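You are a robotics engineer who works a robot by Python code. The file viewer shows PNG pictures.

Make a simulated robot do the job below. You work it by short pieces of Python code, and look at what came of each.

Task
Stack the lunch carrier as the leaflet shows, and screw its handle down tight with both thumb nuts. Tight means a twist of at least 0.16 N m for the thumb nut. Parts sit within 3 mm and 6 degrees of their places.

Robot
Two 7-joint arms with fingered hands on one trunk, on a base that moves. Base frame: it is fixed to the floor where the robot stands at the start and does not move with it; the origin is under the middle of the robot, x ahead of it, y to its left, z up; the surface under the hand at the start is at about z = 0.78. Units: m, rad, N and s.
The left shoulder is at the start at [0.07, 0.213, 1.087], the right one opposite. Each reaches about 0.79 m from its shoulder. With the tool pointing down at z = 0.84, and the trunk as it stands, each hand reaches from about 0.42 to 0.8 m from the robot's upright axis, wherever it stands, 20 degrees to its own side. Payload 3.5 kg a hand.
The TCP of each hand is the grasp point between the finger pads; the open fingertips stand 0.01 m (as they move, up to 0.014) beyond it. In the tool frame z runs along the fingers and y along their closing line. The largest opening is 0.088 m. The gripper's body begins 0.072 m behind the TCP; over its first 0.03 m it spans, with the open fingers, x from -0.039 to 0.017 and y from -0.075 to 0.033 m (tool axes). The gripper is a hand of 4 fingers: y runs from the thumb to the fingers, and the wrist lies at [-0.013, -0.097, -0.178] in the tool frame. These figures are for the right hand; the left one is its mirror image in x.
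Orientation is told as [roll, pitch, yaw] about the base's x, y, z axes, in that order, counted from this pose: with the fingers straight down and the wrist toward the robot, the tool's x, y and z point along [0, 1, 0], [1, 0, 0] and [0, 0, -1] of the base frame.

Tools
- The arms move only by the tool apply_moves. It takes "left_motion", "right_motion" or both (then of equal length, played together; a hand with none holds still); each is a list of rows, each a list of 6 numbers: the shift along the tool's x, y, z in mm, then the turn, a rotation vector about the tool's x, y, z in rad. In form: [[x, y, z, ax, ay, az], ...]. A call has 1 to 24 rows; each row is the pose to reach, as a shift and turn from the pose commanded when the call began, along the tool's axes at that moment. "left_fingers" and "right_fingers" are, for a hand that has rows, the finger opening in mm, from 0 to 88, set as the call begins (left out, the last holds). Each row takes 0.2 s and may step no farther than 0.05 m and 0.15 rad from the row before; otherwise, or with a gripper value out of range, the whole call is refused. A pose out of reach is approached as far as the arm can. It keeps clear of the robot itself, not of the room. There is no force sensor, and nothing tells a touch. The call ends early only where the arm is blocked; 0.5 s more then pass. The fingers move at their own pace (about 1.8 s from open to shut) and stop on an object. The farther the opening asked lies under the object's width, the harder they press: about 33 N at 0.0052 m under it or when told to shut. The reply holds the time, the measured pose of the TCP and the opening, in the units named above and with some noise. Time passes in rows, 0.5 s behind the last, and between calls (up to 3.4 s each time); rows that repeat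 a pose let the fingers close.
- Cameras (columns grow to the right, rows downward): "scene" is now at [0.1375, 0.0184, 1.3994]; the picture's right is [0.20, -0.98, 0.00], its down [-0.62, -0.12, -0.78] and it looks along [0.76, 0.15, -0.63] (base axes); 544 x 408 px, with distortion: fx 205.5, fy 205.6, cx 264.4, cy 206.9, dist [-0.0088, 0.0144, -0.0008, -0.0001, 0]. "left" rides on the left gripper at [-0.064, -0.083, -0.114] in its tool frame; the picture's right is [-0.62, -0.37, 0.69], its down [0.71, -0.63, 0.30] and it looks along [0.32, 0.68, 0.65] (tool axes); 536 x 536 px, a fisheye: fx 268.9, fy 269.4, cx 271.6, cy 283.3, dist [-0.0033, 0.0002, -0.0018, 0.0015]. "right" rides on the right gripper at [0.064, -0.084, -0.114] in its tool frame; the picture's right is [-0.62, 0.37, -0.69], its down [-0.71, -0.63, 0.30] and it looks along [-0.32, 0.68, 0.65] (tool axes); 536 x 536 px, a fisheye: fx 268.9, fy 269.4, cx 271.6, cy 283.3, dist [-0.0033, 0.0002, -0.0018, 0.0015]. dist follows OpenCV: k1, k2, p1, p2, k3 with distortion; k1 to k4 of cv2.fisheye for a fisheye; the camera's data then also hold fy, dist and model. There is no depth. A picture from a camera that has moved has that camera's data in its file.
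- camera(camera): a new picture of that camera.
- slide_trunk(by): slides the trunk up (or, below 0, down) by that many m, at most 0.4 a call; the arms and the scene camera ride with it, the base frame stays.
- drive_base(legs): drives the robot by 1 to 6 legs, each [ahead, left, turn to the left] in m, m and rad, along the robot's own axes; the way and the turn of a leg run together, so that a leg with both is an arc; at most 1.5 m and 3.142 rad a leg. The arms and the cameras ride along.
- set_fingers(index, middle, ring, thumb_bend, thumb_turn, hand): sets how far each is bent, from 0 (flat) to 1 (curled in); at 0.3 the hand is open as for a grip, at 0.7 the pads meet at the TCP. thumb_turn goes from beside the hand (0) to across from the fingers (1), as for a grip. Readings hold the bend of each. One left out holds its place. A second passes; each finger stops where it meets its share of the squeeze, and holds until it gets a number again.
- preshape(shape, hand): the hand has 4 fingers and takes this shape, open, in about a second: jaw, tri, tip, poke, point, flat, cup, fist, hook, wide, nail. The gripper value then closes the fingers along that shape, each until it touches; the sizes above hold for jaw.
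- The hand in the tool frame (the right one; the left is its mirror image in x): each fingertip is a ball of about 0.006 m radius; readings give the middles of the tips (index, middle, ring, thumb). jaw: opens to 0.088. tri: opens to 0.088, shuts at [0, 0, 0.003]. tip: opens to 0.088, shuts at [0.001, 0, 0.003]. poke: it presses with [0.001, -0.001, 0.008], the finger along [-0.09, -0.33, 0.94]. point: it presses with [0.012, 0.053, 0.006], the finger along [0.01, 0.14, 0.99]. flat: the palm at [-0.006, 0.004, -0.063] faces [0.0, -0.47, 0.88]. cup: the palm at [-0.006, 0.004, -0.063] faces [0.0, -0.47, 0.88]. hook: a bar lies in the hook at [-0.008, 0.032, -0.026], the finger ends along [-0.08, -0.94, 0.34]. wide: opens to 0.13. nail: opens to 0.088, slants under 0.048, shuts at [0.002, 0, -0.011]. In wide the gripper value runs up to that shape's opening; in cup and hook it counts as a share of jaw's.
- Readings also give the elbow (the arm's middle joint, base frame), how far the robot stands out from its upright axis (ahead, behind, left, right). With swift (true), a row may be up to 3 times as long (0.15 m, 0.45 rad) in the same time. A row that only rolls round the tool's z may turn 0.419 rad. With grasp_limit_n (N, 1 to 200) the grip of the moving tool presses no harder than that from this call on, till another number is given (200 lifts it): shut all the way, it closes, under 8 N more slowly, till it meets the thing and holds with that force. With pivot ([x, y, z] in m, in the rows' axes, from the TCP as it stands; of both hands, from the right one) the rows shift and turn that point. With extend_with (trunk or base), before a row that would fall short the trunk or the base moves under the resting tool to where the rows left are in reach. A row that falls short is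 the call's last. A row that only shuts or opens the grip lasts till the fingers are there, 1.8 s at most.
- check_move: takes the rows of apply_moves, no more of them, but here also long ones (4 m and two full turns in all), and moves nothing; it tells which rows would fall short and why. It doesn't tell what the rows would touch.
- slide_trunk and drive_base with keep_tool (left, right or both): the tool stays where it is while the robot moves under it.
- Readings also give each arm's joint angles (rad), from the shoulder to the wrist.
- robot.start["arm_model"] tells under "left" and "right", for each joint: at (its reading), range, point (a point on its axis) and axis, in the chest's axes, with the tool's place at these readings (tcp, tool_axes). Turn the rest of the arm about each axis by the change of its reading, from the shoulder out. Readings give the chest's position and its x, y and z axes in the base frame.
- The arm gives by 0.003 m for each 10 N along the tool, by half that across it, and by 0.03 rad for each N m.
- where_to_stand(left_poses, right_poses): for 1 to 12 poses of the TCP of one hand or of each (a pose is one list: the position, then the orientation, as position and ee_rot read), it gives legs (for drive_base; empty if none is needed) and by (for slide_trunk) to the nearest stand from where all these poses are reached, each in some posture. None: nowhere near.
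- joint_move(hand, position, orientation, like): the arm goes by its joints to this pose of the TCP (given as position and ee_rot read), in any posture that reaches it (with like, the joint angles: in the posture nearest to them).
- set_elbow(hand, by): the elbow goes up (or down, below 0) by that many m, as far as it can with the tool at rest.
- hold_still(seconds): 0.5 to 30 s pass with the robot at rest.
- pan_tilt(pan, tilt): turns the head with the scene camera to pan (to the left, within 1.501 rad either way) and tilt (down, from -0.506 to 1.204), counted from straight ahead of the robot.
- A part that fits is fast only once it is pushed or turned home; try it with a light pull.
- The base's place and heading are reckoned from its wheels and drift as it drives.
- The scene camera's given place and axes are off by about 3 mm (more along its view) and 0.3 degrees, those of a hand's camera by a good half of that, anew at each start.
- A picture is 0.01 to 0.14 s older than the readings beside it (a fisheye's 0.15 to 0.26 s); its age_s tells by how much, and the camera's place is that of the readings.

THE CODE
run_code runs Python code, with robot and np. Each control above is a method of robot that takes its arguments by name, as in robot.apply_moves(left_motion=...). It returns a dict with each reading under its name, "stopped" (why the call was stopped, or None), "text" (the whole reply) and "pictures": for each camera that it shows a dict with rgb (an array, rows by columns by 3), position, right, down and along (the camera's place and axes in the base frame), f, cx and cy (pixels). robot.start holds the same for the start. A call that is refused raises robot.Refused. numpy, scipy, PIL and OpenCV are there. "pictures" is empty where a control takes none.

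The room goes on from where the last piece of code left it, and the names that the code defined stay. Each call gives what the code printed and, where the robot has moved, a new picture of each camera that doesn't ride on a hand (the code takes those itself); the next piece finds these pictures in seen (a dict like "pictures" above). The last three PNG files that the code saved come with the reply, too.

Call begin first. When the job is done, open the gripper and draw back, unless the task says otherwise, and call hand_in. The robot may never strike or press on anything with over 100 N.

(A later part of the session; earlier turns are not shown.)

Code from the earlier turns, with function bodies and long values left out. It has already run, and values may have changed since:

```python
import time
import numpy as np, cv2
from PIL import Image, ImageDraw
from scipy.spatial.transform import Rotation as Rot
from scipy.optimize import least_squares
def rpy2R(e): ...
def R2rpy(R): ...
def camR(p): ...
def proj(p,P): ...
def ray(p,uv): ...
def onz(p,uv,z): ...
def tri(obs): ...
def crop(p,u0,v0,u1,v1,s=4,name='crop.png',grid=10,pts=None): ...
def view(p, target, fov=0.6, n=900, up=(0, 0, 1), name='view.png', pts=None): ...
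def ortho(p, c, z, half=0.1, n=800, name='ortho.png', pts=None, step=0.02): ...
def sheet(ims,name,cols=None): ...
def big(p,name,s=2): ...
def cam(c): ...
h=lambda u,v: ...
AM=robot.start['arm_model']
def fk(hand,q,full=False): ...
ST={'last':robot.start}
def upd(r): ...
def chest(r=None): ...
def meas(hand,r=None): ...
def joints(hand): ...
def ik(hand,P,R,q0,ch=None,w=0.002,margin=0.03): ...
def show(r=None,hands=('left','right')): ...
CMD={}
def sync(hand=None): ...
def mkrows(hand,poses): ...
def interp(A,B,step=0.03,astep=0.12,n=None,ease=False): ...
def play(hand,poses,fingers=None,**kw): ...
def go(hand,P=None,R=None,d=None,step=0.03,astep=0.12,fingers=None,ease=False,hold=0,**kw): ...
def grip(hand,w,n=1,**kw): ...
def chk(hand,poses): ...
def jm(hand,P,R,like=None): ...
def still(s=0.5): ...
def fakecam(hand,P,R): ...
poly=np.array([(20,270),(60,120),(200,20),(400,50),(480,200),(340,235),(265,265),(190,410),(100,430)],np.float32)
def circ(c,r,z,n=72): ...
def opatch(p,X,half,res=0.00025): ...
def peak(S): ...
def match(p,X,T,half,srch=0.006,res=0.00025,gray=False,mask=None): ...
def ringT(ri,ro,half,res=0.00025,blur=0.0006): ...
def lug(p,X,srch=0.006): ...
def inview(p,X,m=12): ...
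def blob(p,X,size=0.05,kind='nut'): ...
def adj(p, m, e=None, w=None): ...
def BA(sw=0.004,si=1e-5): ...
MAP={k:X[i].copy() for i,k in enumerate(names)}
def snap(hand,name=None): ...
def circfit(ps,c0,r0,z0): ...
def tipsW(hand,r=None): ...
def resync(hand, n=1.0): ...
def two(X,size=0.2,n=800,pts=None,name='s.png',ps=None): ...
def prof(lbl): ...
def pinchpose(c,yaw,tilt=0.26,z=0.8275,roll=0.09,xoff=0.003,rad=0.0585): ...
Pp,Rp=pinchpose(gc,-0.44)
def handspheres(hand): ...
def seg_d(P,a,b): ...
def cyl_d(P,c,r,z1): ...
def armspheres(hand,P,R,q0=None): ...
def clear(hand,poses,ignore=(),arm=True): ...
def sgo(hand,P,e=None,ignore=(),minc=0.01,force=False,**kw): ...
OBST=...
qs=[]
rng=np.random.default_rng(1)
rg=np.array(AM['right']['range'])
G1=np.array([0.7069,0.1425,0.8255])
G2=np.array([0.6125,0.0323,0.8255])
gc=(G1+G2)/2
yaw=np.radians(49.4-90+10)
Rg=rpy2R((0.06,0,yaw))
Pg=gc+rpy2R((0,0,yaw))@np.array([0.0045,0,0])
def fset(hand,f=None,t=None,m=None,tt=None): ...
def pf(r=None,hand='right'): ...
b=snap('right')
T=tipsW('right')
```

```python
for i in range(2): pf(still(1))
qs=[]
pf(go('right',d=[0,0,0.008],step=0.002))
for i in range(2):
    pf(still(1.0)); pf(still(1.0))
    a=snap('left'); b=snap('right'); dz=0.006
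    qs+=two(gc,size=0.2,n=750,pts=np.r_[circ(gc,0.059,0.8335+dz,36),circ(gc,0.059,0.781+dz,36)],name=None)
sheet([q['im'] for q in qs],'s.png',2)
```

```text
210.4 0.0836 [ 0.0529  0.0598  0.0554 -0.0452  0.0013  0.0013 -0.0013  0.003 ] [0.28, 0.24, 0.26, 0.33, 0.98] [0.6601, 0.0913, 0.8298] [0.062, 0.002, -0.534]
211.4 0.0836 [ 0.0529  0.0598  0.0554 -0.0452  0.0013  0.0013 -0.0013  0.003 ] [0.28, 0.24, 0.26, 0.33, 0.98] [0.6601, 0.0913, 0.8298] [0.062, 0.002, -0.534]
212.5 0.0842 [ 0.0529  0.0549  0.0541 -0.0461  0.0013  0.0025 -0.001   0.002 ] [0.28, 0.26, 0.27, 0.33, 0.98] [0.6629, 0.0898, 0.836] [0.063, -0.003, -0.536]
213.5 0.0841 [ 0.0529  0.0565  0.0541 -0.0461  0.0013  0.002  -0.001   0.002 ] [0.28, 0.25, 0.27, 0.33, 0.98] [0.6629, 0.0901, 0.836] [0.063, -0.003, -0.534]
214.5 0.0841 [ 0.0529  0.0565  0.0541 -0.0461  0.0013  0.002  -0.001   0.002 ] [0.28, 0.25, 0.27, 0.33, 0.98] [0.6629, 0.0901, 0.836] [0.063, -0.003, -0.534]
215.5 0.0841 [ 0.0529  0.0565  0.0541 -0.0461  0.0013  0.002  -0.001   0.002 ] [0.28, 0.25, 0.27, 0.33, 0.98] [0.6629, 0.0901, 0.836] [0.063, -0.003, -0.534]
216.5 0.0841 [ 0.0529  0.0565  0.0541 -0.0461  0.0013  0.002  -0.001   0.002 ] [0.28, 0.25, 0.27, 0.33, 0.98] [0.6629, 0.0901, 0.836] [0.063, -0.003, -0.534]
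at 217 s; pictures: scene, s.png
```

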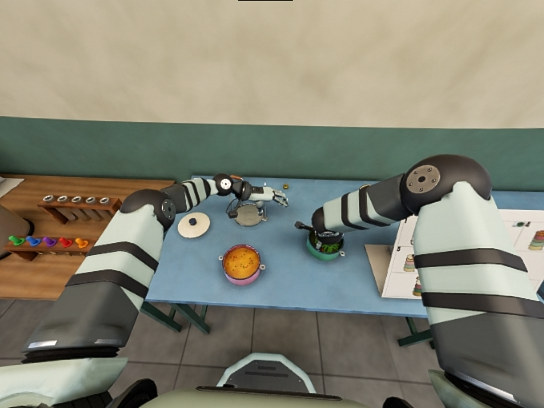

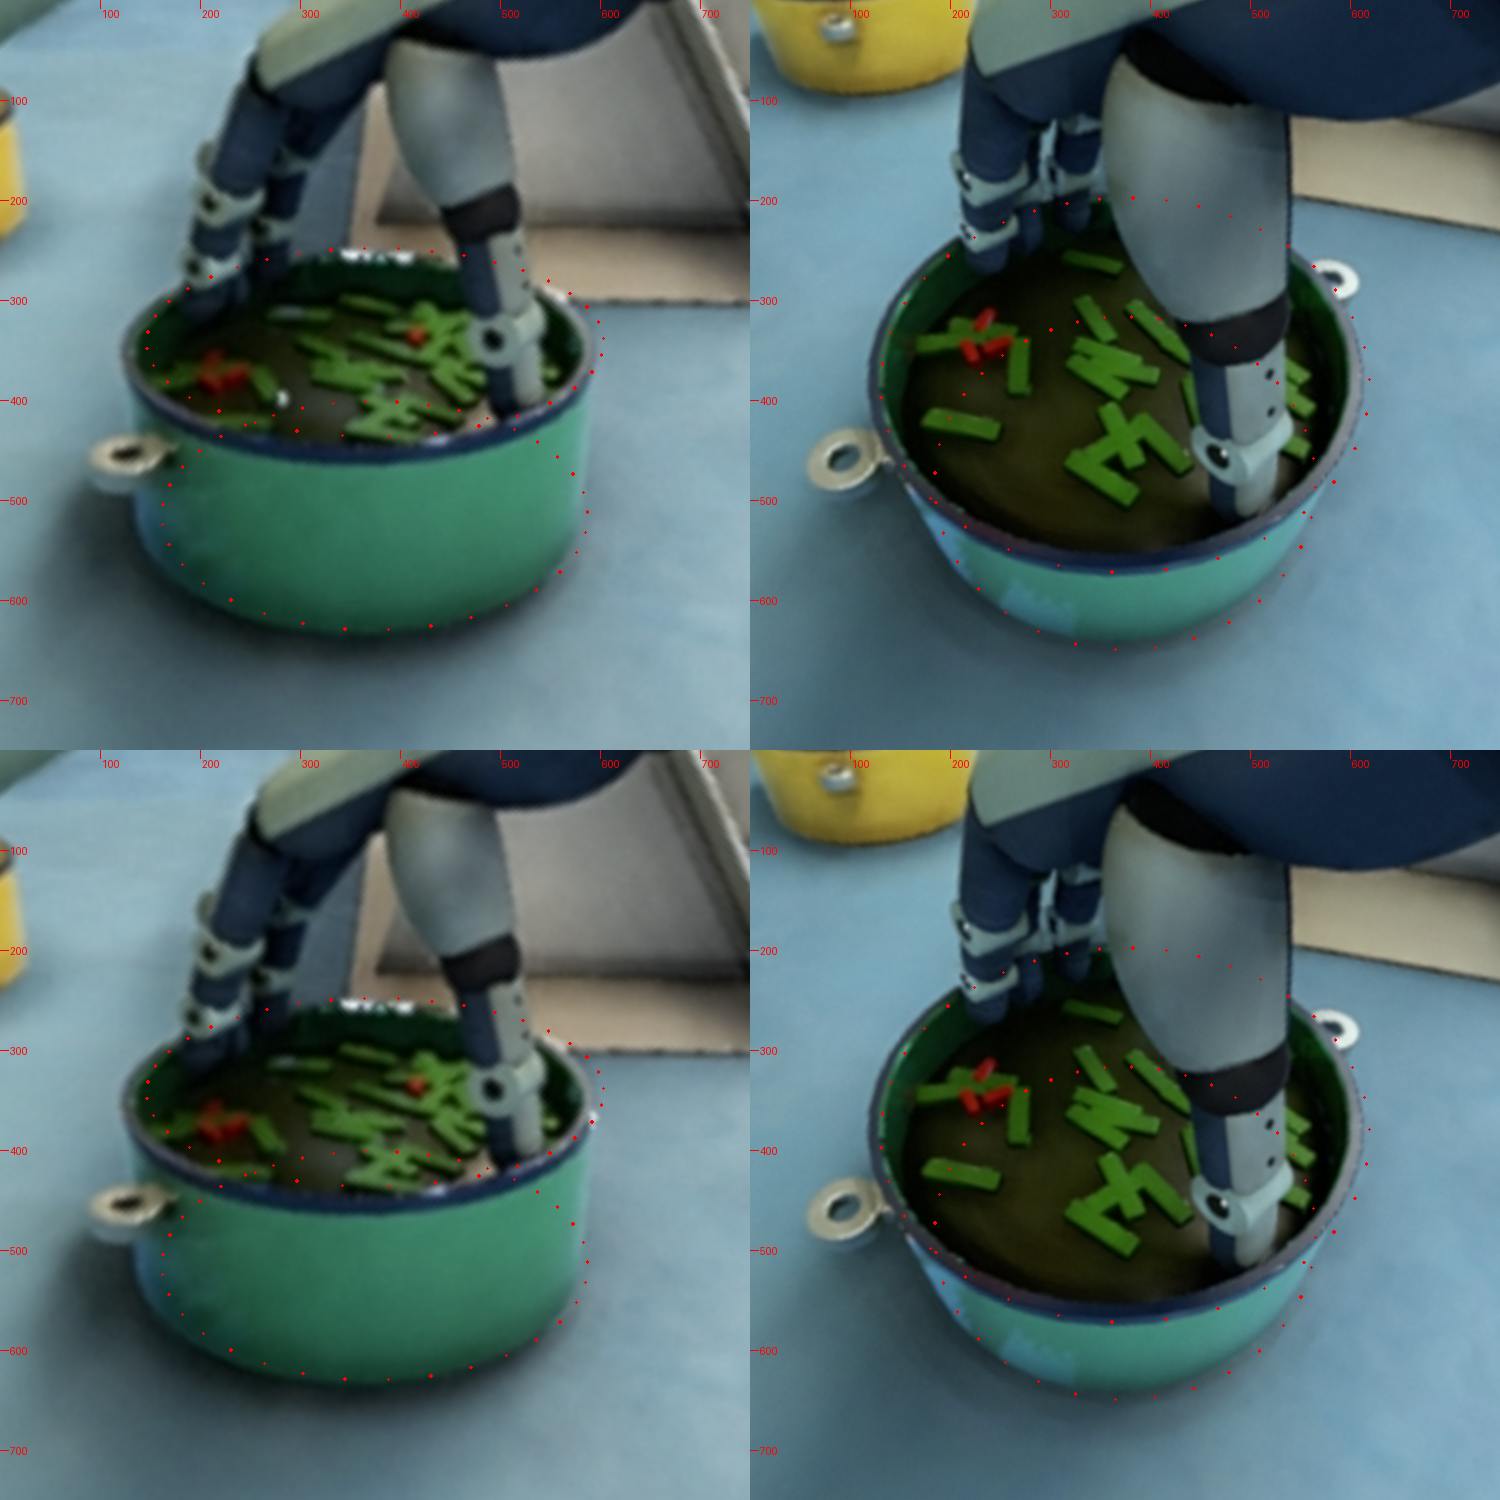

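```python
pf(go('right',d=[0,0,-0.0065],step=0.002))
pf(fset('right',0.38,0.38))
go('right',d=[0,0,0.06],step=0.01)
upd(robot.preshape(shape='jaw',hand='right'))
sgo('right',(0.64,0.06,0.95),(0,0,-0.2)); still()
b=snap('right')
for X in [G1,G2]: print(lug(b,X,0.025))
ortho(b,gc,0.8255,half=0.11,n=600,name='o.png')
sgo('left',(0.66,0.33,0.98),(0,-0.2,-1.0))
sgo('left',(0.62,0.50,1.06),(0,0.5,-1.4)); still(); a=snap('left','l.png'); show()
```

```text
217.6 0.0841 [ 0.0529  0.0565  0.0541 -0.0461  0.0013  0.002  -0.001   0.002 ] [0.28, 0.25, 0.27, 0.33, 0.98] [0.6642, 0.0898, 0.83] [0.063, -0.003, -0.534]
218.9 0.0651 [ 0.0413  0.043   0.0425 -0.0392  0.0024  0.0032  0.0004  0.0012] [0.38, 0.37, 0.38, 0.42, 0.98] [0.6621, 0.0911, 0.8324] [0.062, -0.007, -0.533]
note: err [ 0.0021 -0.0024  0.0033] 0.005
(array([0.7135, 0.1374, 0.8255]), np.float32(0.73820287))
(array([0.6165, 0.0285, 0.8255]), np.float32(0.93923247))
left p [0.6188 0.5001 1.0601] rpy [ 0.009  0.498 -1.396] w 0.0876 q [ 2.433 -0.075 -0.326  1.363 -0.787 -0.969 -1.004] elb [0.372  0.4518 1.371 ]
right p [0.6412 0.0593 0.9513] rpy [ 0.    -0.006 -0.201] w 0.0828 q [2.407 0.337 0.443 2.059 0.693 0.251 0.168] elb [ 0.4081 -0.047   1.3561]
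t 229.6 base [0.1091, 0.2312, 0.083] chest [0.1123, 0.2285, 1.1646]
at 230 s; pictures: scene, o.png, l.png
```

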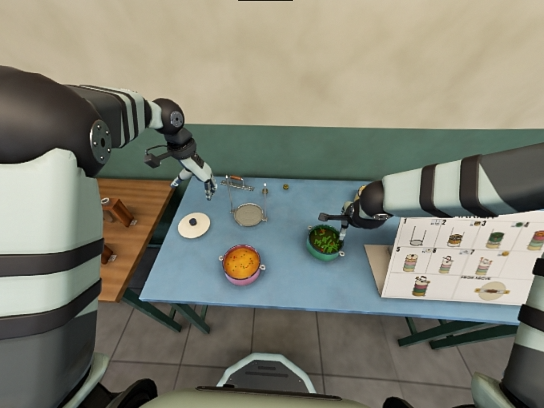

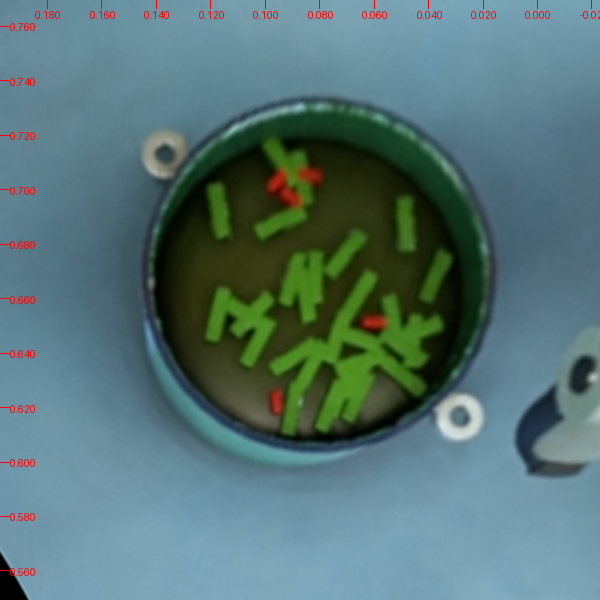

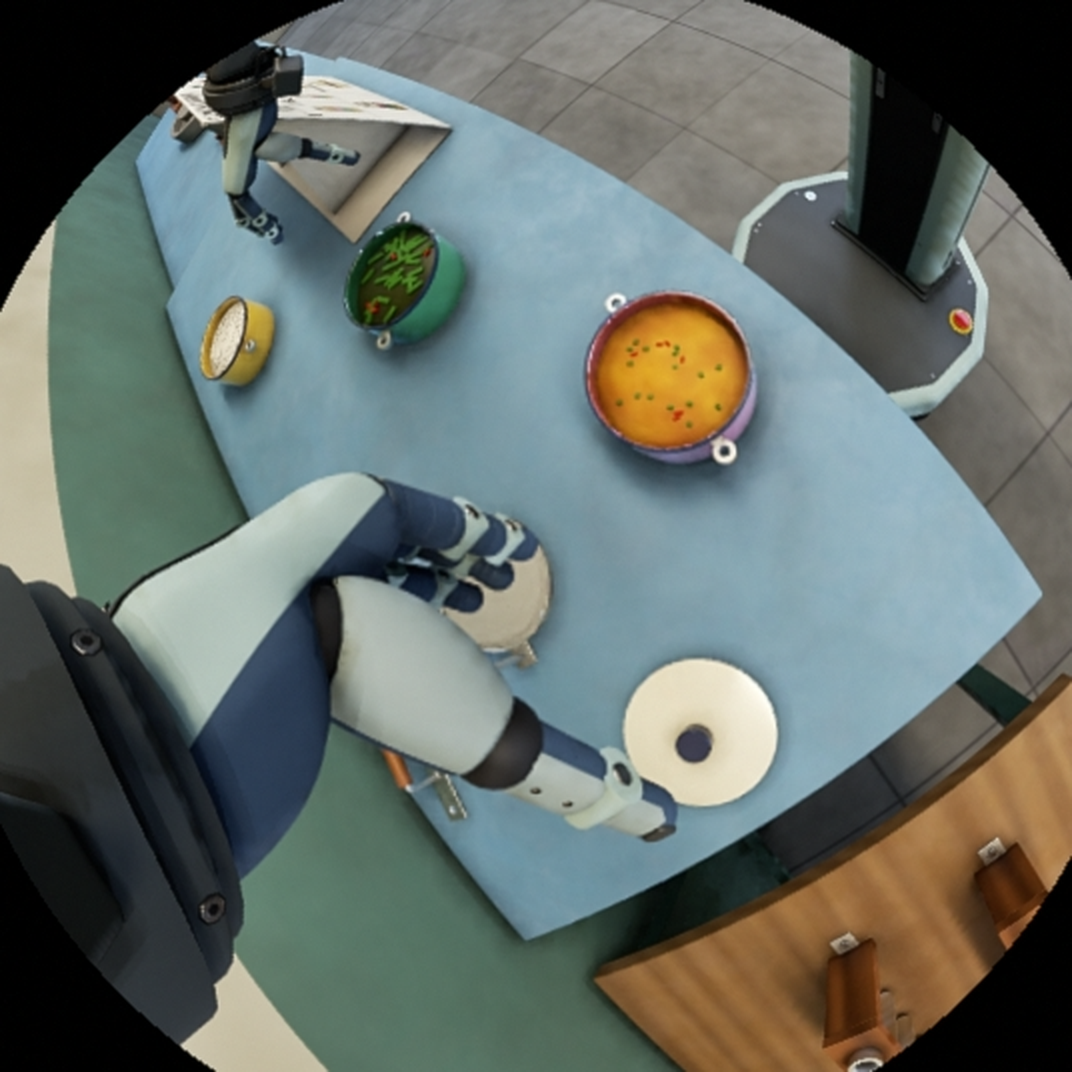

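```python
G1=np.array([0.7135,0.1374,0.8255]); G2=np.array([0.6165,0.0285,0.8255]); gc=(G1+G2)/2; OBST['green']=('cyl',gc,0.065,0.835)
S1=snap('scene'); crop(S1,100,280,544,408,s=3,grid=20,name='c.png')
polyL=np.c_[543-poly[:,0],poly[:,1]].astype(np.float32)
res=[]
for i in range(6000):
    P=rng.uniform([0.45,0.3,1.0],[0.7,0.6,1.15]); e=rng.uniform([-0.9,-0.5,-2.4],[0.9,1.0,-0.8]); R=rpy2R(e)
    q=fakecam('left',P,R); uv=proj(q,[(0.2,0.23,0.7),(0.2,0.23,1.05),(0.05,0.23,0.9)])
    if all(cv2.pointPolygonTest(polyL,(float(a),float(b)),False)>0 for a,b in uv):
        res.append((np.linalg.norm(Rot.from_matrix(R@CMD['left'][1].T).as_rotvec()),P,e))
res.sort(key=lambda x:x[0]); print(len(res)); n=0
for a,P,e in res[:200]:
    q,ep,ea=ik('left',P,rpy2R(e),joints('left'),margin=0.1)
    if ep<0.001: 
        print(round(a,2),P,e,q); n+=1
        if n>5: break
```

```text
1349
0.38 [0.5038 0.3999 1.0755] [-0.2914  0.2952 -1.685 ] [ 2.6008 -0.0562 -0.1092  1.6745 -0.9496 -1.0913 -0.8931]
0.38 [0.4801 0.5174 1.1417] [-0.4161  0.5881 -1.7209] [ 2.7104 -0.0763 -0.3337  1.6114 -0.9047 -1.4189 -0.9947]
0.38 [0.4749 0.5817 1.1492] [-0.0101  0.1797 -1.6102] [ 2.8322  0.271  -0.5475  1.6287 -1.1229 -1.2565 -1.2269]
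0.4 [0.5009 0.4629 1.0873] [-0.4377  0.4625 -1.5344] [ 2.5778  0.0241 -0.1577  1.5957 -0.8268 -1.2873 -0.779 ]
0.4 [0.4882 0.3336 1.1474] [-0.4112  0.363  -1.5515] [ 2.6528  0.0746  0.289   1.568  -0.758  -1.3259 -0.4621]
0.4 [0.4555 0.3479 1.0812] [-0.413   0.5938 -1.4524] [ 2.7342 -0.2231  0.0663  1.7997 -0.7796 -1.1107 -0.4978]
at 230 s; pictures: c.png
```

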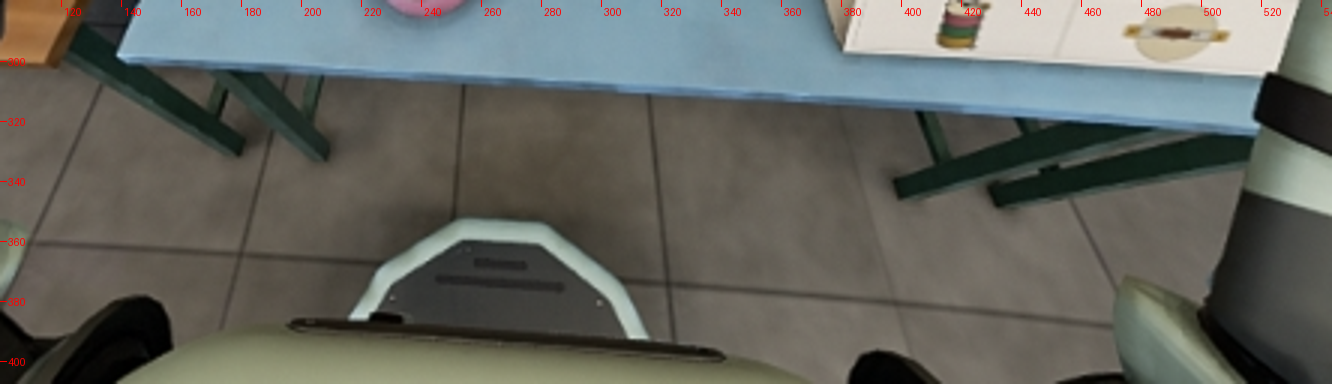

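```python
print('legs',onz(S1,(208,333),0.0),onz(S1,(180,332),0.0),onz(S1,(398,345),0.0))
print('edge',onz(S1,(139,299),0.781),onz(S1,(400,314),0.781))
sgo('left',(0.52,0.48,1.09),(-0.5,0.5,-1.65)); still(); a=snap('left')
view(a,(0.17,0.23,0.92),fov=1.5,n=900,name='v.png',pts=[(x,0.235,z) for x in (0.11,0.21,0.31) for z in (0.7,0.8,0.9,1.0,1.1)]);
```

```text
legs [0.4399 0.6212 0.    ] [0.4223 0.7942 0.    ] [ 0.5331 -0.5186  0.    ]
edge [0.3947 0.6652 0.781 ] [ 0.4595 -0.1412  0.781 ]
at 232 s; pictures: scene, v.png
```

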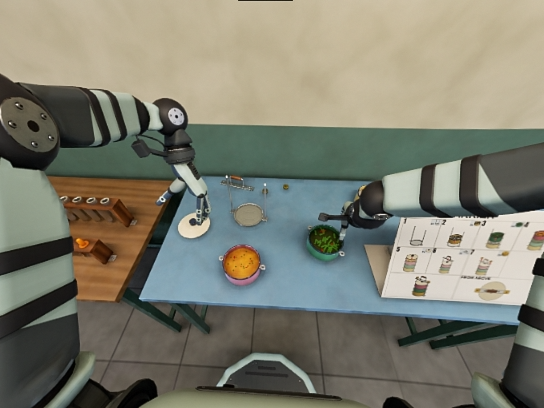

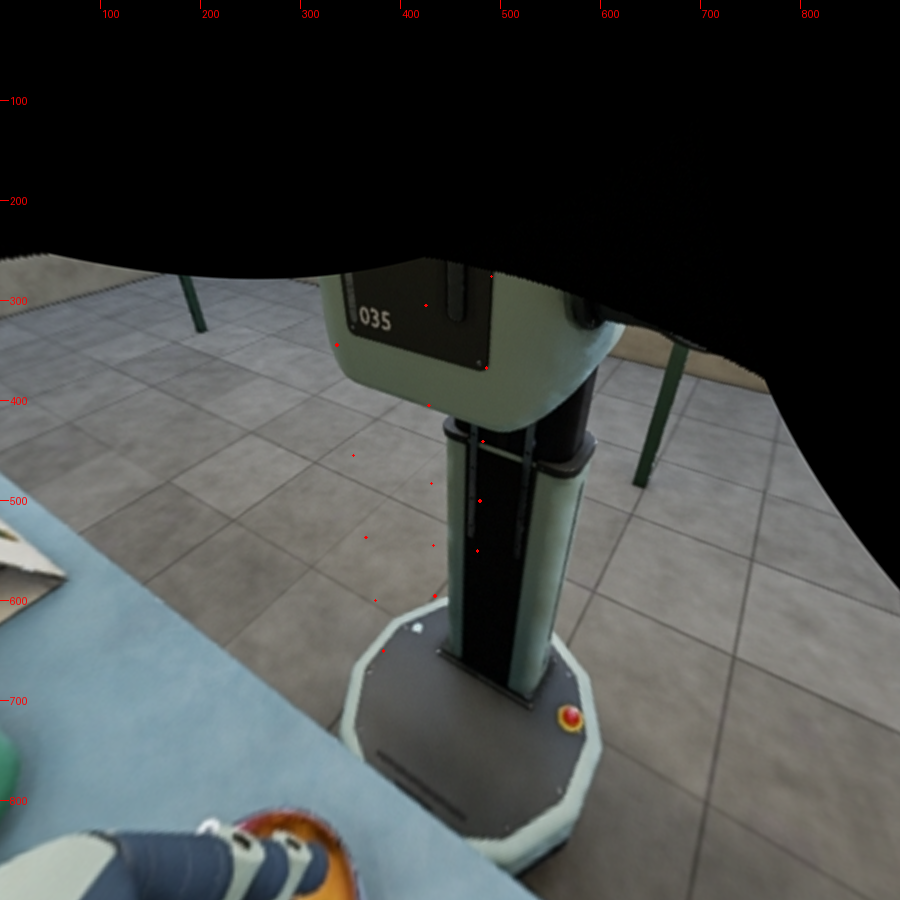

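```python
def U(a): return np.array([np.cos(a),np.sin(a),0.])
def pair(c,al,z,tilt=0.0,roll=0.0,rad=0.0585,xo=0.003):
    c=np.array([c[0],c[1],z]); n=U(al+np.pi/2)
    return {'left':(c+rad*U(al)+xo*n,rpy2R((-roll,-tilt,al-np.pi))),'right':(c-rad*U(al)+xo*n,rpy2R((roll,-tilt,al)))}
def chestat(x,y,psi,z): return np.array([x,y,z]),Rot.from_euler('z',psi).as_matrix()
def qmargin(hand,q):
    rg=np.array(AM[hand]['range']); return min((q-rg[:,0]).min(),(rg[:,1]-q).min())
def ikc(hand,P,R,q0,ch):
    # ik that prefers the middle of the ranges
    c,C=ch; Pc=C.T@(np.array(P)-c); Rc=C.T@R; rg=np.array(AM[hand]['range']); mid=rg.mean(1); hw=(rg[:,1]-rg[:,0])/2
    q=np.array(q0,float)
    for it in range(60):
        p,T,pts,ax=fk(hand,q,True); e=np.r_[Pc-p,0.3*Rot.from_matrix(Rc@T.T).as_rotvec()]
        J=np.r_[np.cross(ax,p-pts).T,0.3*ax.T]; Ji=J.T@np.linalg.inv(J@J.T+1e-4*np.eye(6))
        u=(q-mid)/hw; dq=Ji@e+(np.eye(7)-Ji@J)@(-0.15*u**5/hw)*(1 if it<50 else 0)
        q=np.clip(q+dq*min(1,0.4/np.abs(dq).max()),rg[:,0],rg[:,1])
    p,T=fk(hand,q); return q,np.linalg.norm(Pc-p)+0.2*np.linalg.norm(Rot.from_matrix(Rc@T.T).as_rotvec())
fc=(MAP['rodR']+MAP['rodL'])/2; lam=np.arctan2(*(MAP['rodL']-MAP['rodR'])[[1,0]])
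seeds={'right':[np.array([2.2,0.8,0.8,1.7,0.3,0,-1.6]),np.array([1.0,0.8,1.2,1.6,0,1.2,-1.0])],'left':[np.array([2.2,0.1,0.1,1.7,-0.7,0,-1.0]),np.array([1.0,0.8,-1.2,1.6,0,1.2,1.0])]}
t0=time.time(); out=[]
for (bx,by,psi) in [(0.22,0.28,0.1),(0.22,0.25,0.35),(0.28,0.25,0.2),(0.28,0.2,0.45),(0.30,0.12,0.6)]:
  for zc in (1.12,1.24):
    ch=chestat(bx,by,psi,zc); row=[]
    for hand in ('left','right'):
        for sd in seeds[hand]:
            q=sd; ms=[]; es=[]; el=[]
            for c,z in [((0.64,0.22),0.83),((0.64,0.22),1.0),(fc,1.0),(fc,0.83)]:
                P,R=pair(c,lam+np.radians(55),z)[hand]; q,e=ikc(hand,P,R,q,ch); ms.append(qmargin(hand,q)); es.append(e); el.append(zc+fk(hand,q,True)[2][3][2])
            row.append(f'{hand[0]} m={min(ms):.2f} e={max(es):.3f} elb={min(el):.2f}')
    print((bx,by,psi,zc),' | '.join(row))
print(time.time()-t0)
```

```text
(0.22, 0.28, 0.1, 1.12) l m=0.34 e=0.000 elb=1.17 | l m=0.34 e=0.000 elb=1.17 | r m=0.00 e=0.049 elb=1.05 | r m=0.00 e=0.049 elb=1.05
(0.22, 0.28, 0.1, 1.24) l m=0.34 e=0.000 elb=1.21 | l m=0.34 e=0.000 elb=1.21 | r m=0.00 e=0.086 elb=1.12 | r m=0.00 e=0.086 elb=1.12
(0.22, 0.25, 0.35, 1.12) l m=0.37 e=0.000 elb=1.16 | l m=0.37 e=0.000 elb=1.16 | r m=0.34 e=0.000 elb=1.08 | r m=0.33 e=0.000 elb=1.08
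(0.22, 0.25, 0.35, 1.24) l m=0.38 e=0.000 elb=1.19 | l m=0.35 e=0.000 elb=1.19 | r m=0.00 e=0.037 elb=1.11 | r m=0.00 e=0.037 elb=1.11
(0.28, 0.25, 0.2, 1.12) l m=0.15 e=0.000 elb=1.16 | l m=0.15 e=0.000 elb=1.16 | r m=0.38 e=0.000 elb=1.13 | r m=0.36 e=0.000 elb=1.13
(0.28, 0.25, 0.2, 1.24) l m=0.15 e=0.000 elb=1.21 | l m=0.15 e=0.000 elb=1.21 | r m=0.31 e=0.019 elb=1.16 | r m=0.10 e=0.013 elb=1.12
(0.28, 0.2, 0.45, 1.12) l m=0.27 e=0.000 elb=1.16 | l m=0.00 e=0.566 elb=1.06 | r m=0.43 e=0.000 elb=1.16 | r m=0.23 e=0.000 elb=1.17
(0.28, 0.2, 0.45, 1.24) l m=0.27 e=0.000 elb=1.20 | l m=0.27 e=0.000 elb=1.21 | r m=0.41 e=0.000 elb=1.18 | r m=0.41 e=0.000 elb=1.17
(0.3, 0.12, 0.6, 1.12) l m=0.26 e=0.000 elb=1.17 | l m=0.00 e=0.508 elb=0.91 | r m=0.34 e=0.000 elb=1.16 | r m=0.33 e=0.000 elb=1.16
(0.3, 0.12, 0.6, 1.24) l m=0.26 e=0.000 elb=1.21 | l m=0.00 e=0.488 elb=1.02 | r m=0.33 e=0.000 elb=1.19 | r m=0.32 e=0.000 elb=1.18
6.338707208633423
at 232 s; pictures: none, as the robot has not moved
```

```python
sgo('left',(0.55,0.52,1.12),(0,0,-0.4))
sgo('right',(0.56,0.10,1.12),(0,0,0.2))
x,y,th=ST['last']['robot x, y, heading']; d=Rot.from_euler('z',-th).apply([0.26-x,0.22-y,0])
r=upd(robot.drive_base(legs=[[float(d[0]),float(d[1]),0.0],[0,0,float(0.38-th)]])); still(); sync(); show()
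upd(robot.pan_tilt(pan=-0.15,tilt=0.9))
a=snap('left'); b=snap('right'); sheet([Image.fromarray(a['rgb']),Image.fromarray(b['rgb'])],'s.png')
```

```text
left p [0.6034 0.6253 1.1206] rpy [ 0.001  0.    -0.106] w 0.0876 q [ 2.964  0.061 -0.428  2.044 -0.567 -0.407 -0.546] elb [0.3122 0.4969 1.4483]
right p [0.7347 0.223  1.1201] rpy [-0.002 -0.003  0.49 ] w 0.0828 q [ 2.85   0.632  0.784  2.239  0.909 -0.178 -0.192] elb [ 0.5492 -0.0699  1.4014]
t 242.5 base [0.2627, 0.2179, 0.374] chest [0.2662, 0.2197, 1.1647]
at 244 s; pictures: scene, s.png
```

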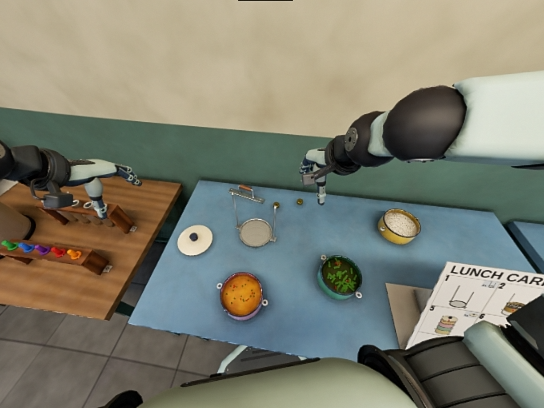

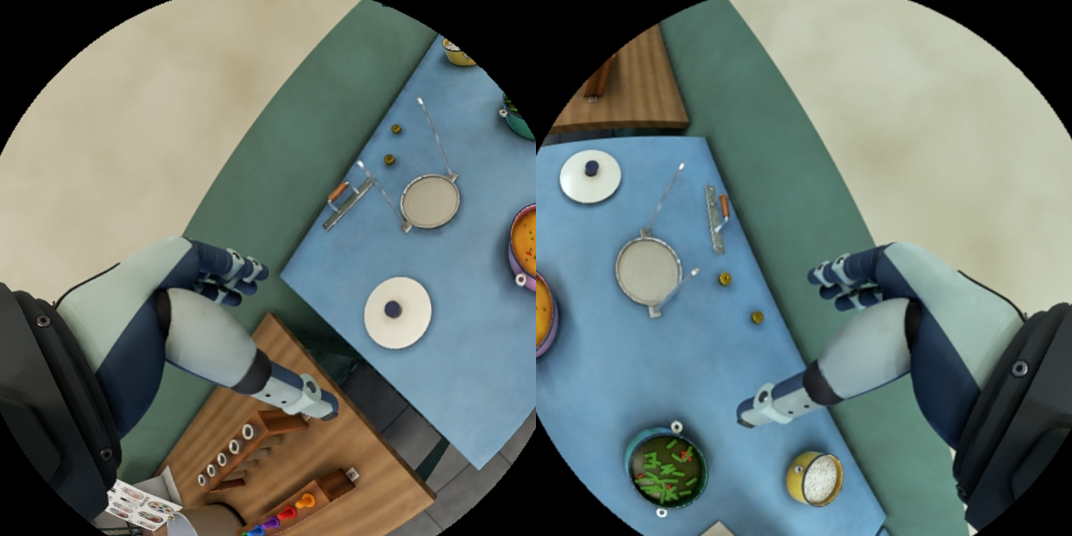

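```python
def rodtip(p,X,size=0.04):
    d=np.linalg.norm(X-p['position']); n=160; q=view(p,X,fov=size/d,n=n,name=None); I=cv2.GaussianBlur(q['rgb'].astype(np.float32),(0,0),1.5)
    w=I[...,0]; bg=np.median(w); thr=bg+0.55*(w.max()-bg)
    m,lab,st,ce=cv2.connectedComponentsWithStats((w>thr).astype(np.uint8))
    k=lab[np.unravel_index(np.argmax(w),w.shape)]; x,y,w_,h_,a=st[k]
    if w.max()-bg<40 or w_>40 or h_>60 or x==0 or y==0: return None
    return proj(p,q['position']+ray(q,ce[k])[0]*d)[0]
MAP['g1']=G1.copy(); MAP['g2']=G2.copy()
def observe(p,keys,srch=0.012):
    out=[]
    for k in keys:
        X=MAP[k]
        if not inview(p,X): continue
        if k in ('g1','g2','p1','p2','y1','y2'):
            Y,s=lug(p,X,srch)
            if s>0.75: out.append((k,proj(p,Y)[0]))
        elif k[0]=='n':
            bb=blob(p,X,0.07,'nut')
            if bb and 0.021<bb[1]<0.029: out.append((k,bb[0]))
        elif k.startswith('rod'):
            uv=rodtip(p,X,0.045)
            if uv is not None: out.append((k,uv))
    return out
def register(ps,keys,apply=True):
    O=[(p,k,uv) for p in ps for k,uv in observe(p,keys)]; c0=np.array([0.75,0.3,0])
    def tf(x,P): return (np.array(P)-c0)@Rot.from_euler('z',x[2]).as_matrix().T+c0+[x[0],x[1],0]
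    f=lambda x:np.concatenate([proj(p,tf(x,MAP[k]))[0]-uv for p,k,uv in O])
    s=least_squares(f,np.zeros(3),loss='soft_l1',f_scale=0.7); print('shift',s.x*1000,[(p['hand'][0],k,e.round(1).tolist()) for (p,k,uv),e in zip(O,f(s.x).reshape(-1,2))])
    if apply:
        for k in MAP: MAP[k]=tf(s.x,MAP[k])
        for k,o in OBST.items():
            if o[0]=='seg': OBST[k]=('seg',tf(s.x,o[1]),tf(s.x,o[2]),o[3])
            elif o[0]=='cyl': OBST[k]=('cyl',tf(s.x,[o[1][0],o[1][1],0]),o[2],o[3])
            elif o[0]=='pts': OBST[k]=('pts',tf(s.x,o[1]))
    return s.x
register([a,b],['g1','g2','p1','p2','n1','n2','rodR','rodL'])
sgo('right',(0.88,-0.06,1.02),(0,0,0.4)); still(); show(hands=['right'])
b=snap('right','r.png'); ortho(b,(0.92,-0.125),0.8255,half=0.11,n=700,name='o.png');
```

```text
shift [ 0.4917 -5.1344 -9.6423] [('l', 'g1', [-0.4, -0.5]), ('l', 'p1', [0.1, -0.4]), ('l', 'n1', [0.4, -0.2]), ('l', 'n2', [0.3, -0.2]), ('l', 'rodR', [0.3, -0.8]), ('l', 'rodL', [0.2, -1.2]), ('r', 'g1', [0.1, -0.6]), ('r', 'g2', [-0.3, 0.1]), ('r', 'n1', [-0.5, 0.1]), ('r', 'n2', [-0.3, -0.0]), ('r', 'rodR', [0.1, -1.2]), ('r', 'rodL', [0.1, -1.1])]
right p [ 0.88   -0.0604  1.0203] rpy [ 0.003 -0.006  0.406] w 0.0828 q [ 2.667  1.473  0.738  1.66   1.175 -0.026 -1.421] elb [ 0.5528 -0.2116  1.2005]
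t 249.2 base [0.2626, 0.2179, 0.374] chest [0.2677, 0.2176, 1.1644]
at 249 s; pictures: scene, r.png, o.png
```

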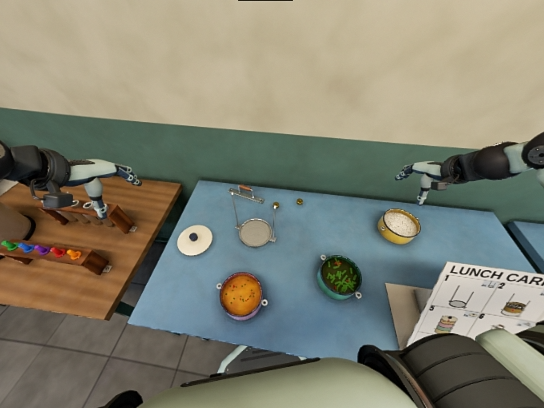

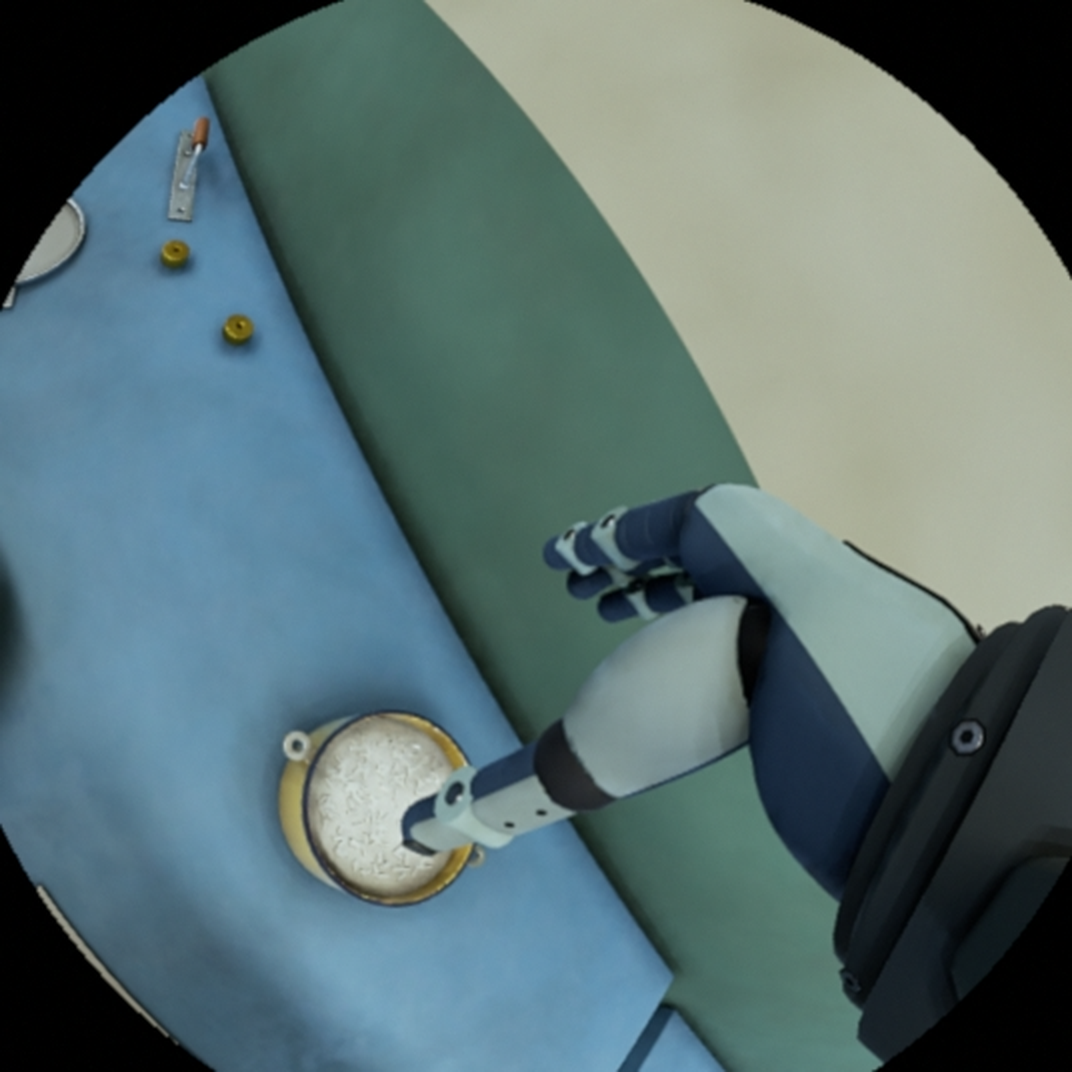

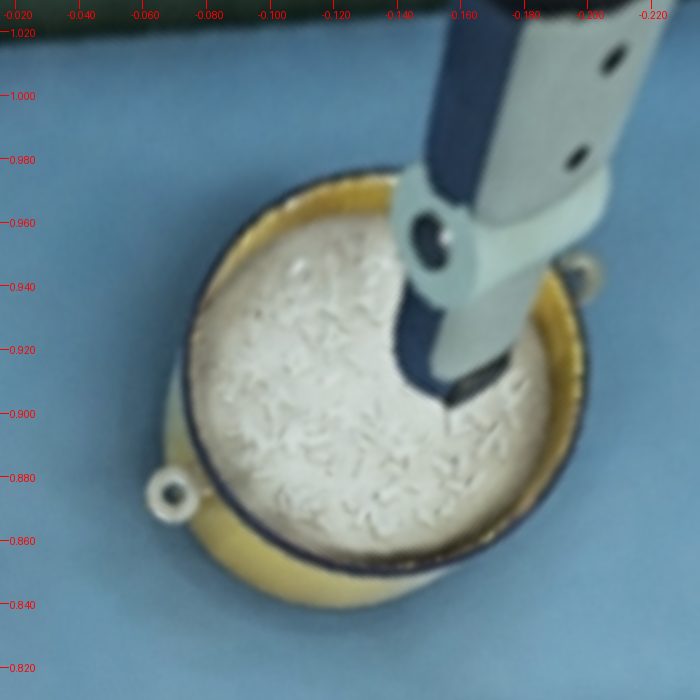

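```python
Y1,s=lug(b,np.array([0.8745,-0.0695,0.8255])); print(Y1,s)
yc=np.array([0.909,-0.133,0.8255]); OBST['yellow']=('cyl',yc,0.065,0.835)
print(upd(robot.set_elbow(hand='right',by=0.2))['right_elbow']); show(hands=['right'])
Pp,Rp=pinchpose(yc,-0.03,tilt=0.0,z=0.831,roll=0.09)
grip('right',32,1)
sgo('right',Pp+[0,0,0.16],Rp); show(hands=['right']); print(clear('right',[meas('right')]))
sgo('right',Pp+[0,0,0.10],Rp); show(hands=['right']); print(clear('right',[meas('right')]), clear('right',interp(CMD['right'],(Pp,Rp)),ignore=['yellow']))
still(); b=snap('right','r.png')
```

```text
[ 0.8743 -0.0696  0.8255] 0.8878764
[0.547, -0.212, 1.2075]
right p [ 0.8808 -0.0594  1.02  ] rpy [ 0.003 -0.006  0.406] w 0.0828 q [ 2.887  1.44   0.469  1.674  1.121 -0.054 -1.396] elb [ 0.547  -0.212   1.2075]
t 250.0 base [0.2626, 0.2179, 0.374] chest [0.2673, 0.2181, 1.1651]
right p [ 0.8487 -0.1272  0.9917] rpy [ 0.089 -0.001 -0.03 ] w 0.0319 q [ 2.71   1.761  0.894  1.738  1.41   0.295 -1.19 ] elb [ 0.5161 -0.2257  1.1305]
t 253.6 base [0.2626, 0.2179, 0.374] chest [0.2679, 0.2178, 1.1656]
{'leaf': 0.081, 'yellow': 0.144, 'wall': 0.17, 'table': 0.198}
right p [ 0.852  -0.1296  0.9303] rpy [ 0.088  0.001 -0.029] w 0.0319 q [ 2.52   1.812  0.85   1.745  1.164  0.318 -1.264] elb [ 0.5012 -0.2312  1.1179]
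t 255.0 base [0.2626, 0.2179, 0.374] chest [0.2668, 0.2173, 1.1682]
{'leaf': 0.048, 'yellow': 0.082, 'table': 0.136, 'wall': 0.167} {'leaf': -0.023, 'table': 0.037, 'green': 0.142, 'wall': 0.168}
at 256 s; pictures: scene, r.png
```

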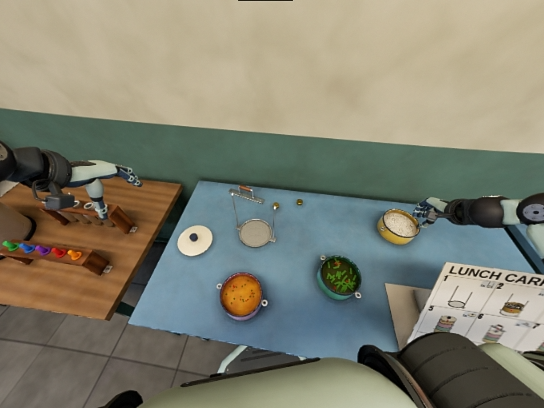

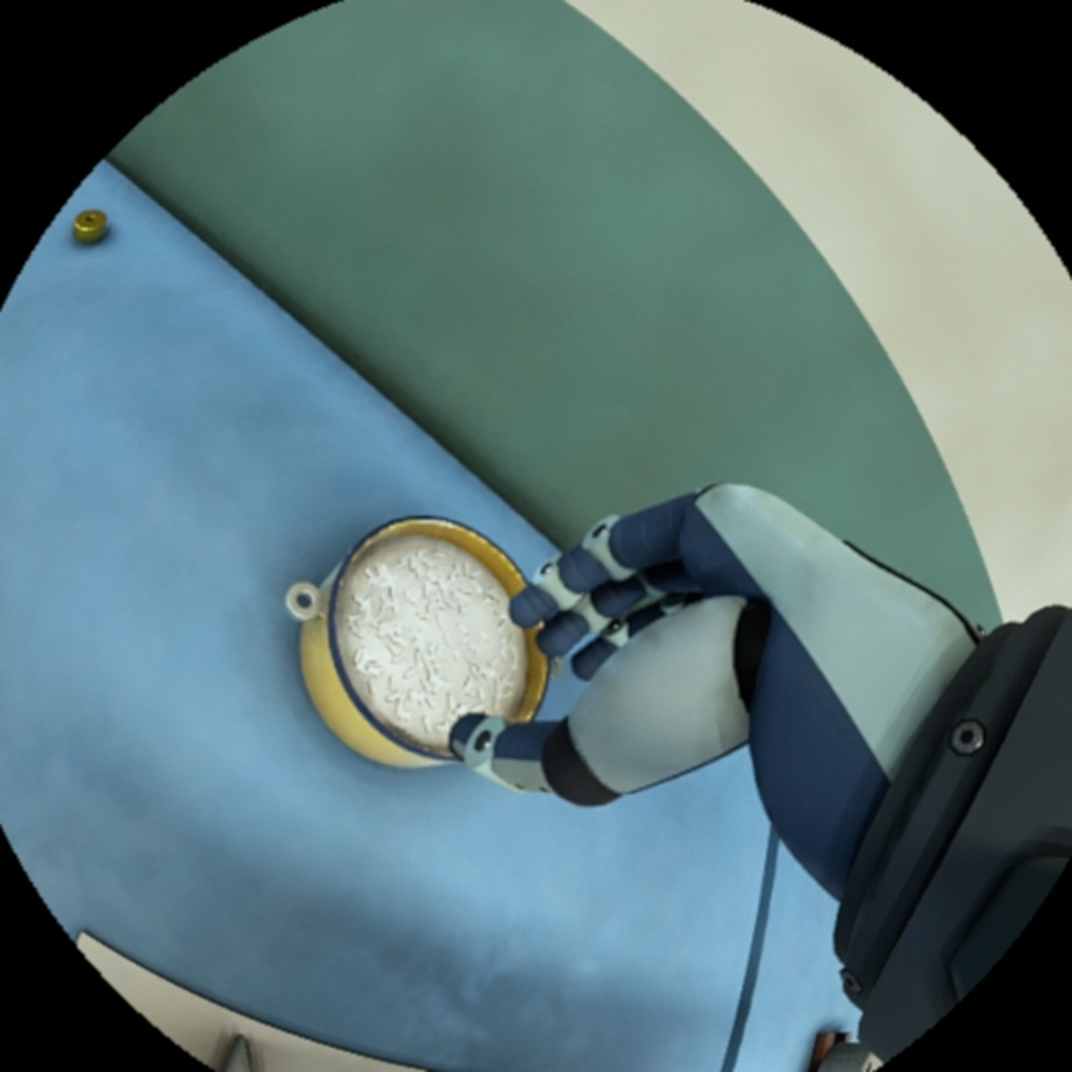

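```python
sgo('right',Pp+[0,0,0.2],Rp)
def evalstand(hand,ch,poses,seed):
    q=seed; out=[]
    for P,R in poses:
        q,e=ikc(hand,P,R,q,ch); pts=ch[0]+fk(hand,q,True)[2]@ch[1].T
        A=np.array([pts[4]+(pts[3]-pts[4])*u for u in np.linspace(0,1,8)]+[pts[5],pts[6]])
        dl=np.linalg.norm(A[:,None]-OBST['leaf'][1][None],axis=2).min()-0.05
        out.append((qmargin(hand,q),e,dl,pts[3][2]))
    o=np.array(out); return f'm={o[:,0].min():.2f} e={o[:,1].max():.3f} leaf={o[:,2].min():.3f} elb={o[:,3].min():.2f}'
S=np.array([0.68,0.22,0.8255])
path=[(yc,-0.03),((0.86,0.0,0),-0.3),((0.79,0.15,0),-0.6),(S,-0.68)]
for st in [(0.266,0.218,0.374,1.27),(0.266,0.218,0.0,1.27),(0.266,0.218,-0.25,1.2),(0.30,0.2,-0.2,1.25),(0.28,0.08,-0.3,1.165),(0.28,0.0,-0.1,1.165),(0.26,0.0,0.0,1.165)]:
    for hand in ('right','left'):
        print(st,hand,evalstand(hand,chestat(*st),[pinchpose(c,yw,tilt=0,z=0.831,roll=0) for c,yw in path],seeds[hand][0] if hand=='left' else np.array([2.2,0.3,0.7,1.7,0.9,0.2,0.3])))
```

```text
(0.266, 0.218, 0.374, 1.27) right m=0.06 e=0.000 leaf=0.023 elb=1.25
(0.266, 0.218, 0.374, 1.27) left m=0.00 e=1.125 leaf=0.514 elb=1.36
(0.266, 0.218, 0.0, 1.27) right m=0.00 e=0.057 leaf=0.018 elb=1.19
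(0.266, 0.218, 0.0, 1.27) left m=0.00 e=0.884 leaf=0.292 elb=1.01
(0.266, 0.218, -0.25, 1.2) right m=0.00 e=0.157 leaf=0.001 elb=1.17
(0.266, 0.218, -0.25, 1.2) left m=0.00 e=0.392 leaf=0.109 elb=1.11
(0.3, 0.2, -0.2, 1.25) right m=0.00 e=0.181 leaf=0.017 elb=1.16
(0.3, 0.2, -0.2, 1.25) left m=0.00 e=0.691 leaf=0.111 elb=1.18
(0.28, 0.08, -0.3, 1.165) right m=0.00 e=0.219 leaf=0.010 elb=0.96
(0.28, 0.08, -0.3, 1.165) left m=0.00 e=0.004 leaf=0.022 elb=1.12
(0.28, 0.0, -0.1, 1.165) right m=0.00 e=0.343 leaf=-0.026 elb=0.97
(0.28, 0.0, -0.1, 1.165) left m=0.13 e=0.000 leaf=0.028 elb=1.12
(0.26, 0.0, 0.0, 1.165) right m=0.00 e=0.844 leaf=-0.005 elb=1.11
(0.26, 0.0, 0.0, 1.165) left m=0.00 e=0.043 leaf=0.025 elb=1.13
at 258 s; pictures: scene
```

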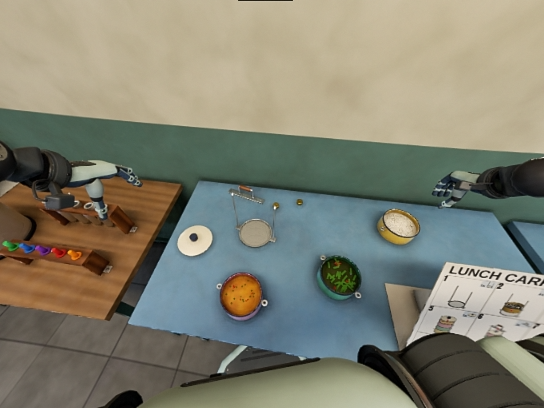

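```python
c0,C0=chest()
for zc in (1.165,1.22,1.27):
    ch=(np.array([c0[0],c0[1],zc]),C0)
    for nm,kw in [('far',dict(rad=-0.0585,tilt=0)),('near lean',dict(tilt=-0.35)),('far lean',dict(rad=-0.0585,tilt=-0.15))]:
        for dy in (0,0.5):
            print(zc,nm,dy,evalstand('right',ch,[pinchpose(c,yw+dy,z=0.831,roll=0.09,**kw) for c,yw in path],np.array([2.4,1.0,0.7,1.7,0.9,0.2,-0.6])))
```

```text
1.165 far 0 m=0.35 e=0.000 leaf=0.049 elb=1.18
1.165 far 0.5 m=0.36 e=0.000 leaf=0.044 elb=1.17
1.165 near lean 0 m=0.32 e=0.000 leaf=0.053 elb=1.19
1.165 near lean 0.5 m=0.18 e=0.000 leaf=0.053 elb=1.20
1.165 far lean 0 m=0.40 e=0.000 leaf=0.063 elb=1.17
1.165 far lean 0.5 m=0.40 e=0.000 leaf=0.058 elb=1.16
1.22 far 0 m=0.35 e=0.000 leaf=0.066 elb=1.20
1.22 far 0.5 m=0.42 e=0.000 leaf=0.054 elb=1.18
1.22 near lean 0 m=0.43 e=0.000 leaf=0.072 elb=1.23
1.22 near lean 0.5 m=0.31 e=0.000 leaf=0.069 elb=1.23
1.22 far lean 0 m=0.47 e=0.000 leaf=0.075 elb=1.19
1.22 far lean 0.5 m=0.53 e=0.000 leaf=0.065 elb=1.17
1.27 far 0 m=0.35 e=0.000 leaf=0.068 elb=1.20
1.27 far 0.5 m=0.33 e=0.000 leaf=0.043 elb=1.16
1.27 near lean 0 m=0.44 e=0.000 leaf=0.080 elb=1.26
1.27 near lean 0.5 m=0.45 e=0.000 leaf=0.075 elb=1.24
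1.27 far lean 0 m=0.45 e=0.000 leaf=0.070 elb=1.18
1.27 far lean 0.5 m=0.00 e=1.290 leaf=0.032 elb=0.98
at 258 s; pictures: none, as the robot has not moved
```

```python
def trunk(by):
    z0=chest()[0][2]; r=upd(robot.slide_trunk(by=by)); still()
    for h_ in ('left','right'): CMD[h_]=(CMD[h_][0]+[0,0,by],CMD[h_][1]); print(h_,'off',(meas(h_)[0]-CMD[h_][0])*1000)
trunk(0.06)
Pp,Rp=pinchpose(yc,-0.03,tilt=-0.15,z=0.830,roll=0.09,rad=-0.0585)
for dz in (0.2,0.12,0.07,0.03):
    sgo('right',Pp+[0,0,dz],Rp,ignore=['yellow'],minc=0.03); show(hands=['right']); print(clear('right',[meas('right')]))
still(); print((meas('right')[0]-CMD['right'][0])*1000)
b=snap('right'); print(lug(b,Y1))
view(b,yc,fov=1.0,n=900,pts=np.r_[circ(yc,0.059,0.8335,36),tipsW('right')]);
```

```text
left off [ 0.  -0.9 -1.4]
right off [ 1.0837  0.9466 -0.4   ]
right p [ 0.9707 -0.1319  1.0287] rpy [ 0.087  0.145 -0.023] w 0.0319 q [ 2.079  1.108  0.864  0.927  0.977 -0.276 -1.225] elb [ 0.6326 -0.1392  1.2796]
t 261.6 base [0.2626, 0.2179, 0.374] chest [0.2671, 0.2171, 1.2258]
{'wall': 0.045, 'yellow': 0.178, 'leaf': 0.182, 'table': 0.232}
right p [ 0.9678 -0.1304  0.9482] rpy [ 0.087  0.146 -0.023] w 0.0319 q [ 1.868  1.136  0.866  0.97   0.749 -0.251 -1.133] elb [ 0.6362 -0.1413  1.2503]
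t 263.1 base [0.2627, 0.2179, 0.374] chest [0.2684, 0.2177, 1.2249]
{'wall': 0.047, 'yellow': 0.098, 'leaf': 0.14, 'table': 0.151}
right p [ 0.9699 -0.1303  0.8973] rpy [ 0.087  0.146 -0.023] w 0.0319 q [ 1.695  1.096  0.867  0.908  0.588 -0.279 -1.07 ] elb [ 0.6436 -0.1327  1.2255]
t 264.4 base [0.2626, 0.2179, 0.374] chest [0.2686, 0.2179, 1.2249]
{'wall': 0.045, 'yellow': 0.049, 'table': 0.1, 'leaf': 0.112}
right p [ 0.969  -0.1318  0.8595] rpy [ 0.089  0.149 -0.033] w 0.0319 q [ 1.543  1.045  0.876  0.824  0.468 -0.309 -1.007] elb [ 0.6509 -0.1158  1.2016]
t 265.8 base [0.2626, 0.2179, 0.374] chest [0.2685, 0.2179, 1.2249]
{'yellow': 0.015, 'wall': 0.046, 'table': 0.062, 'leaf': 0.089}
[ 1.3363  0.0561 -0.7   ]
(array([ 0.8734, -0.0721,  0.8255]), np.float32(0.91583663))
at 266 s; pictures: scene, view.png
```

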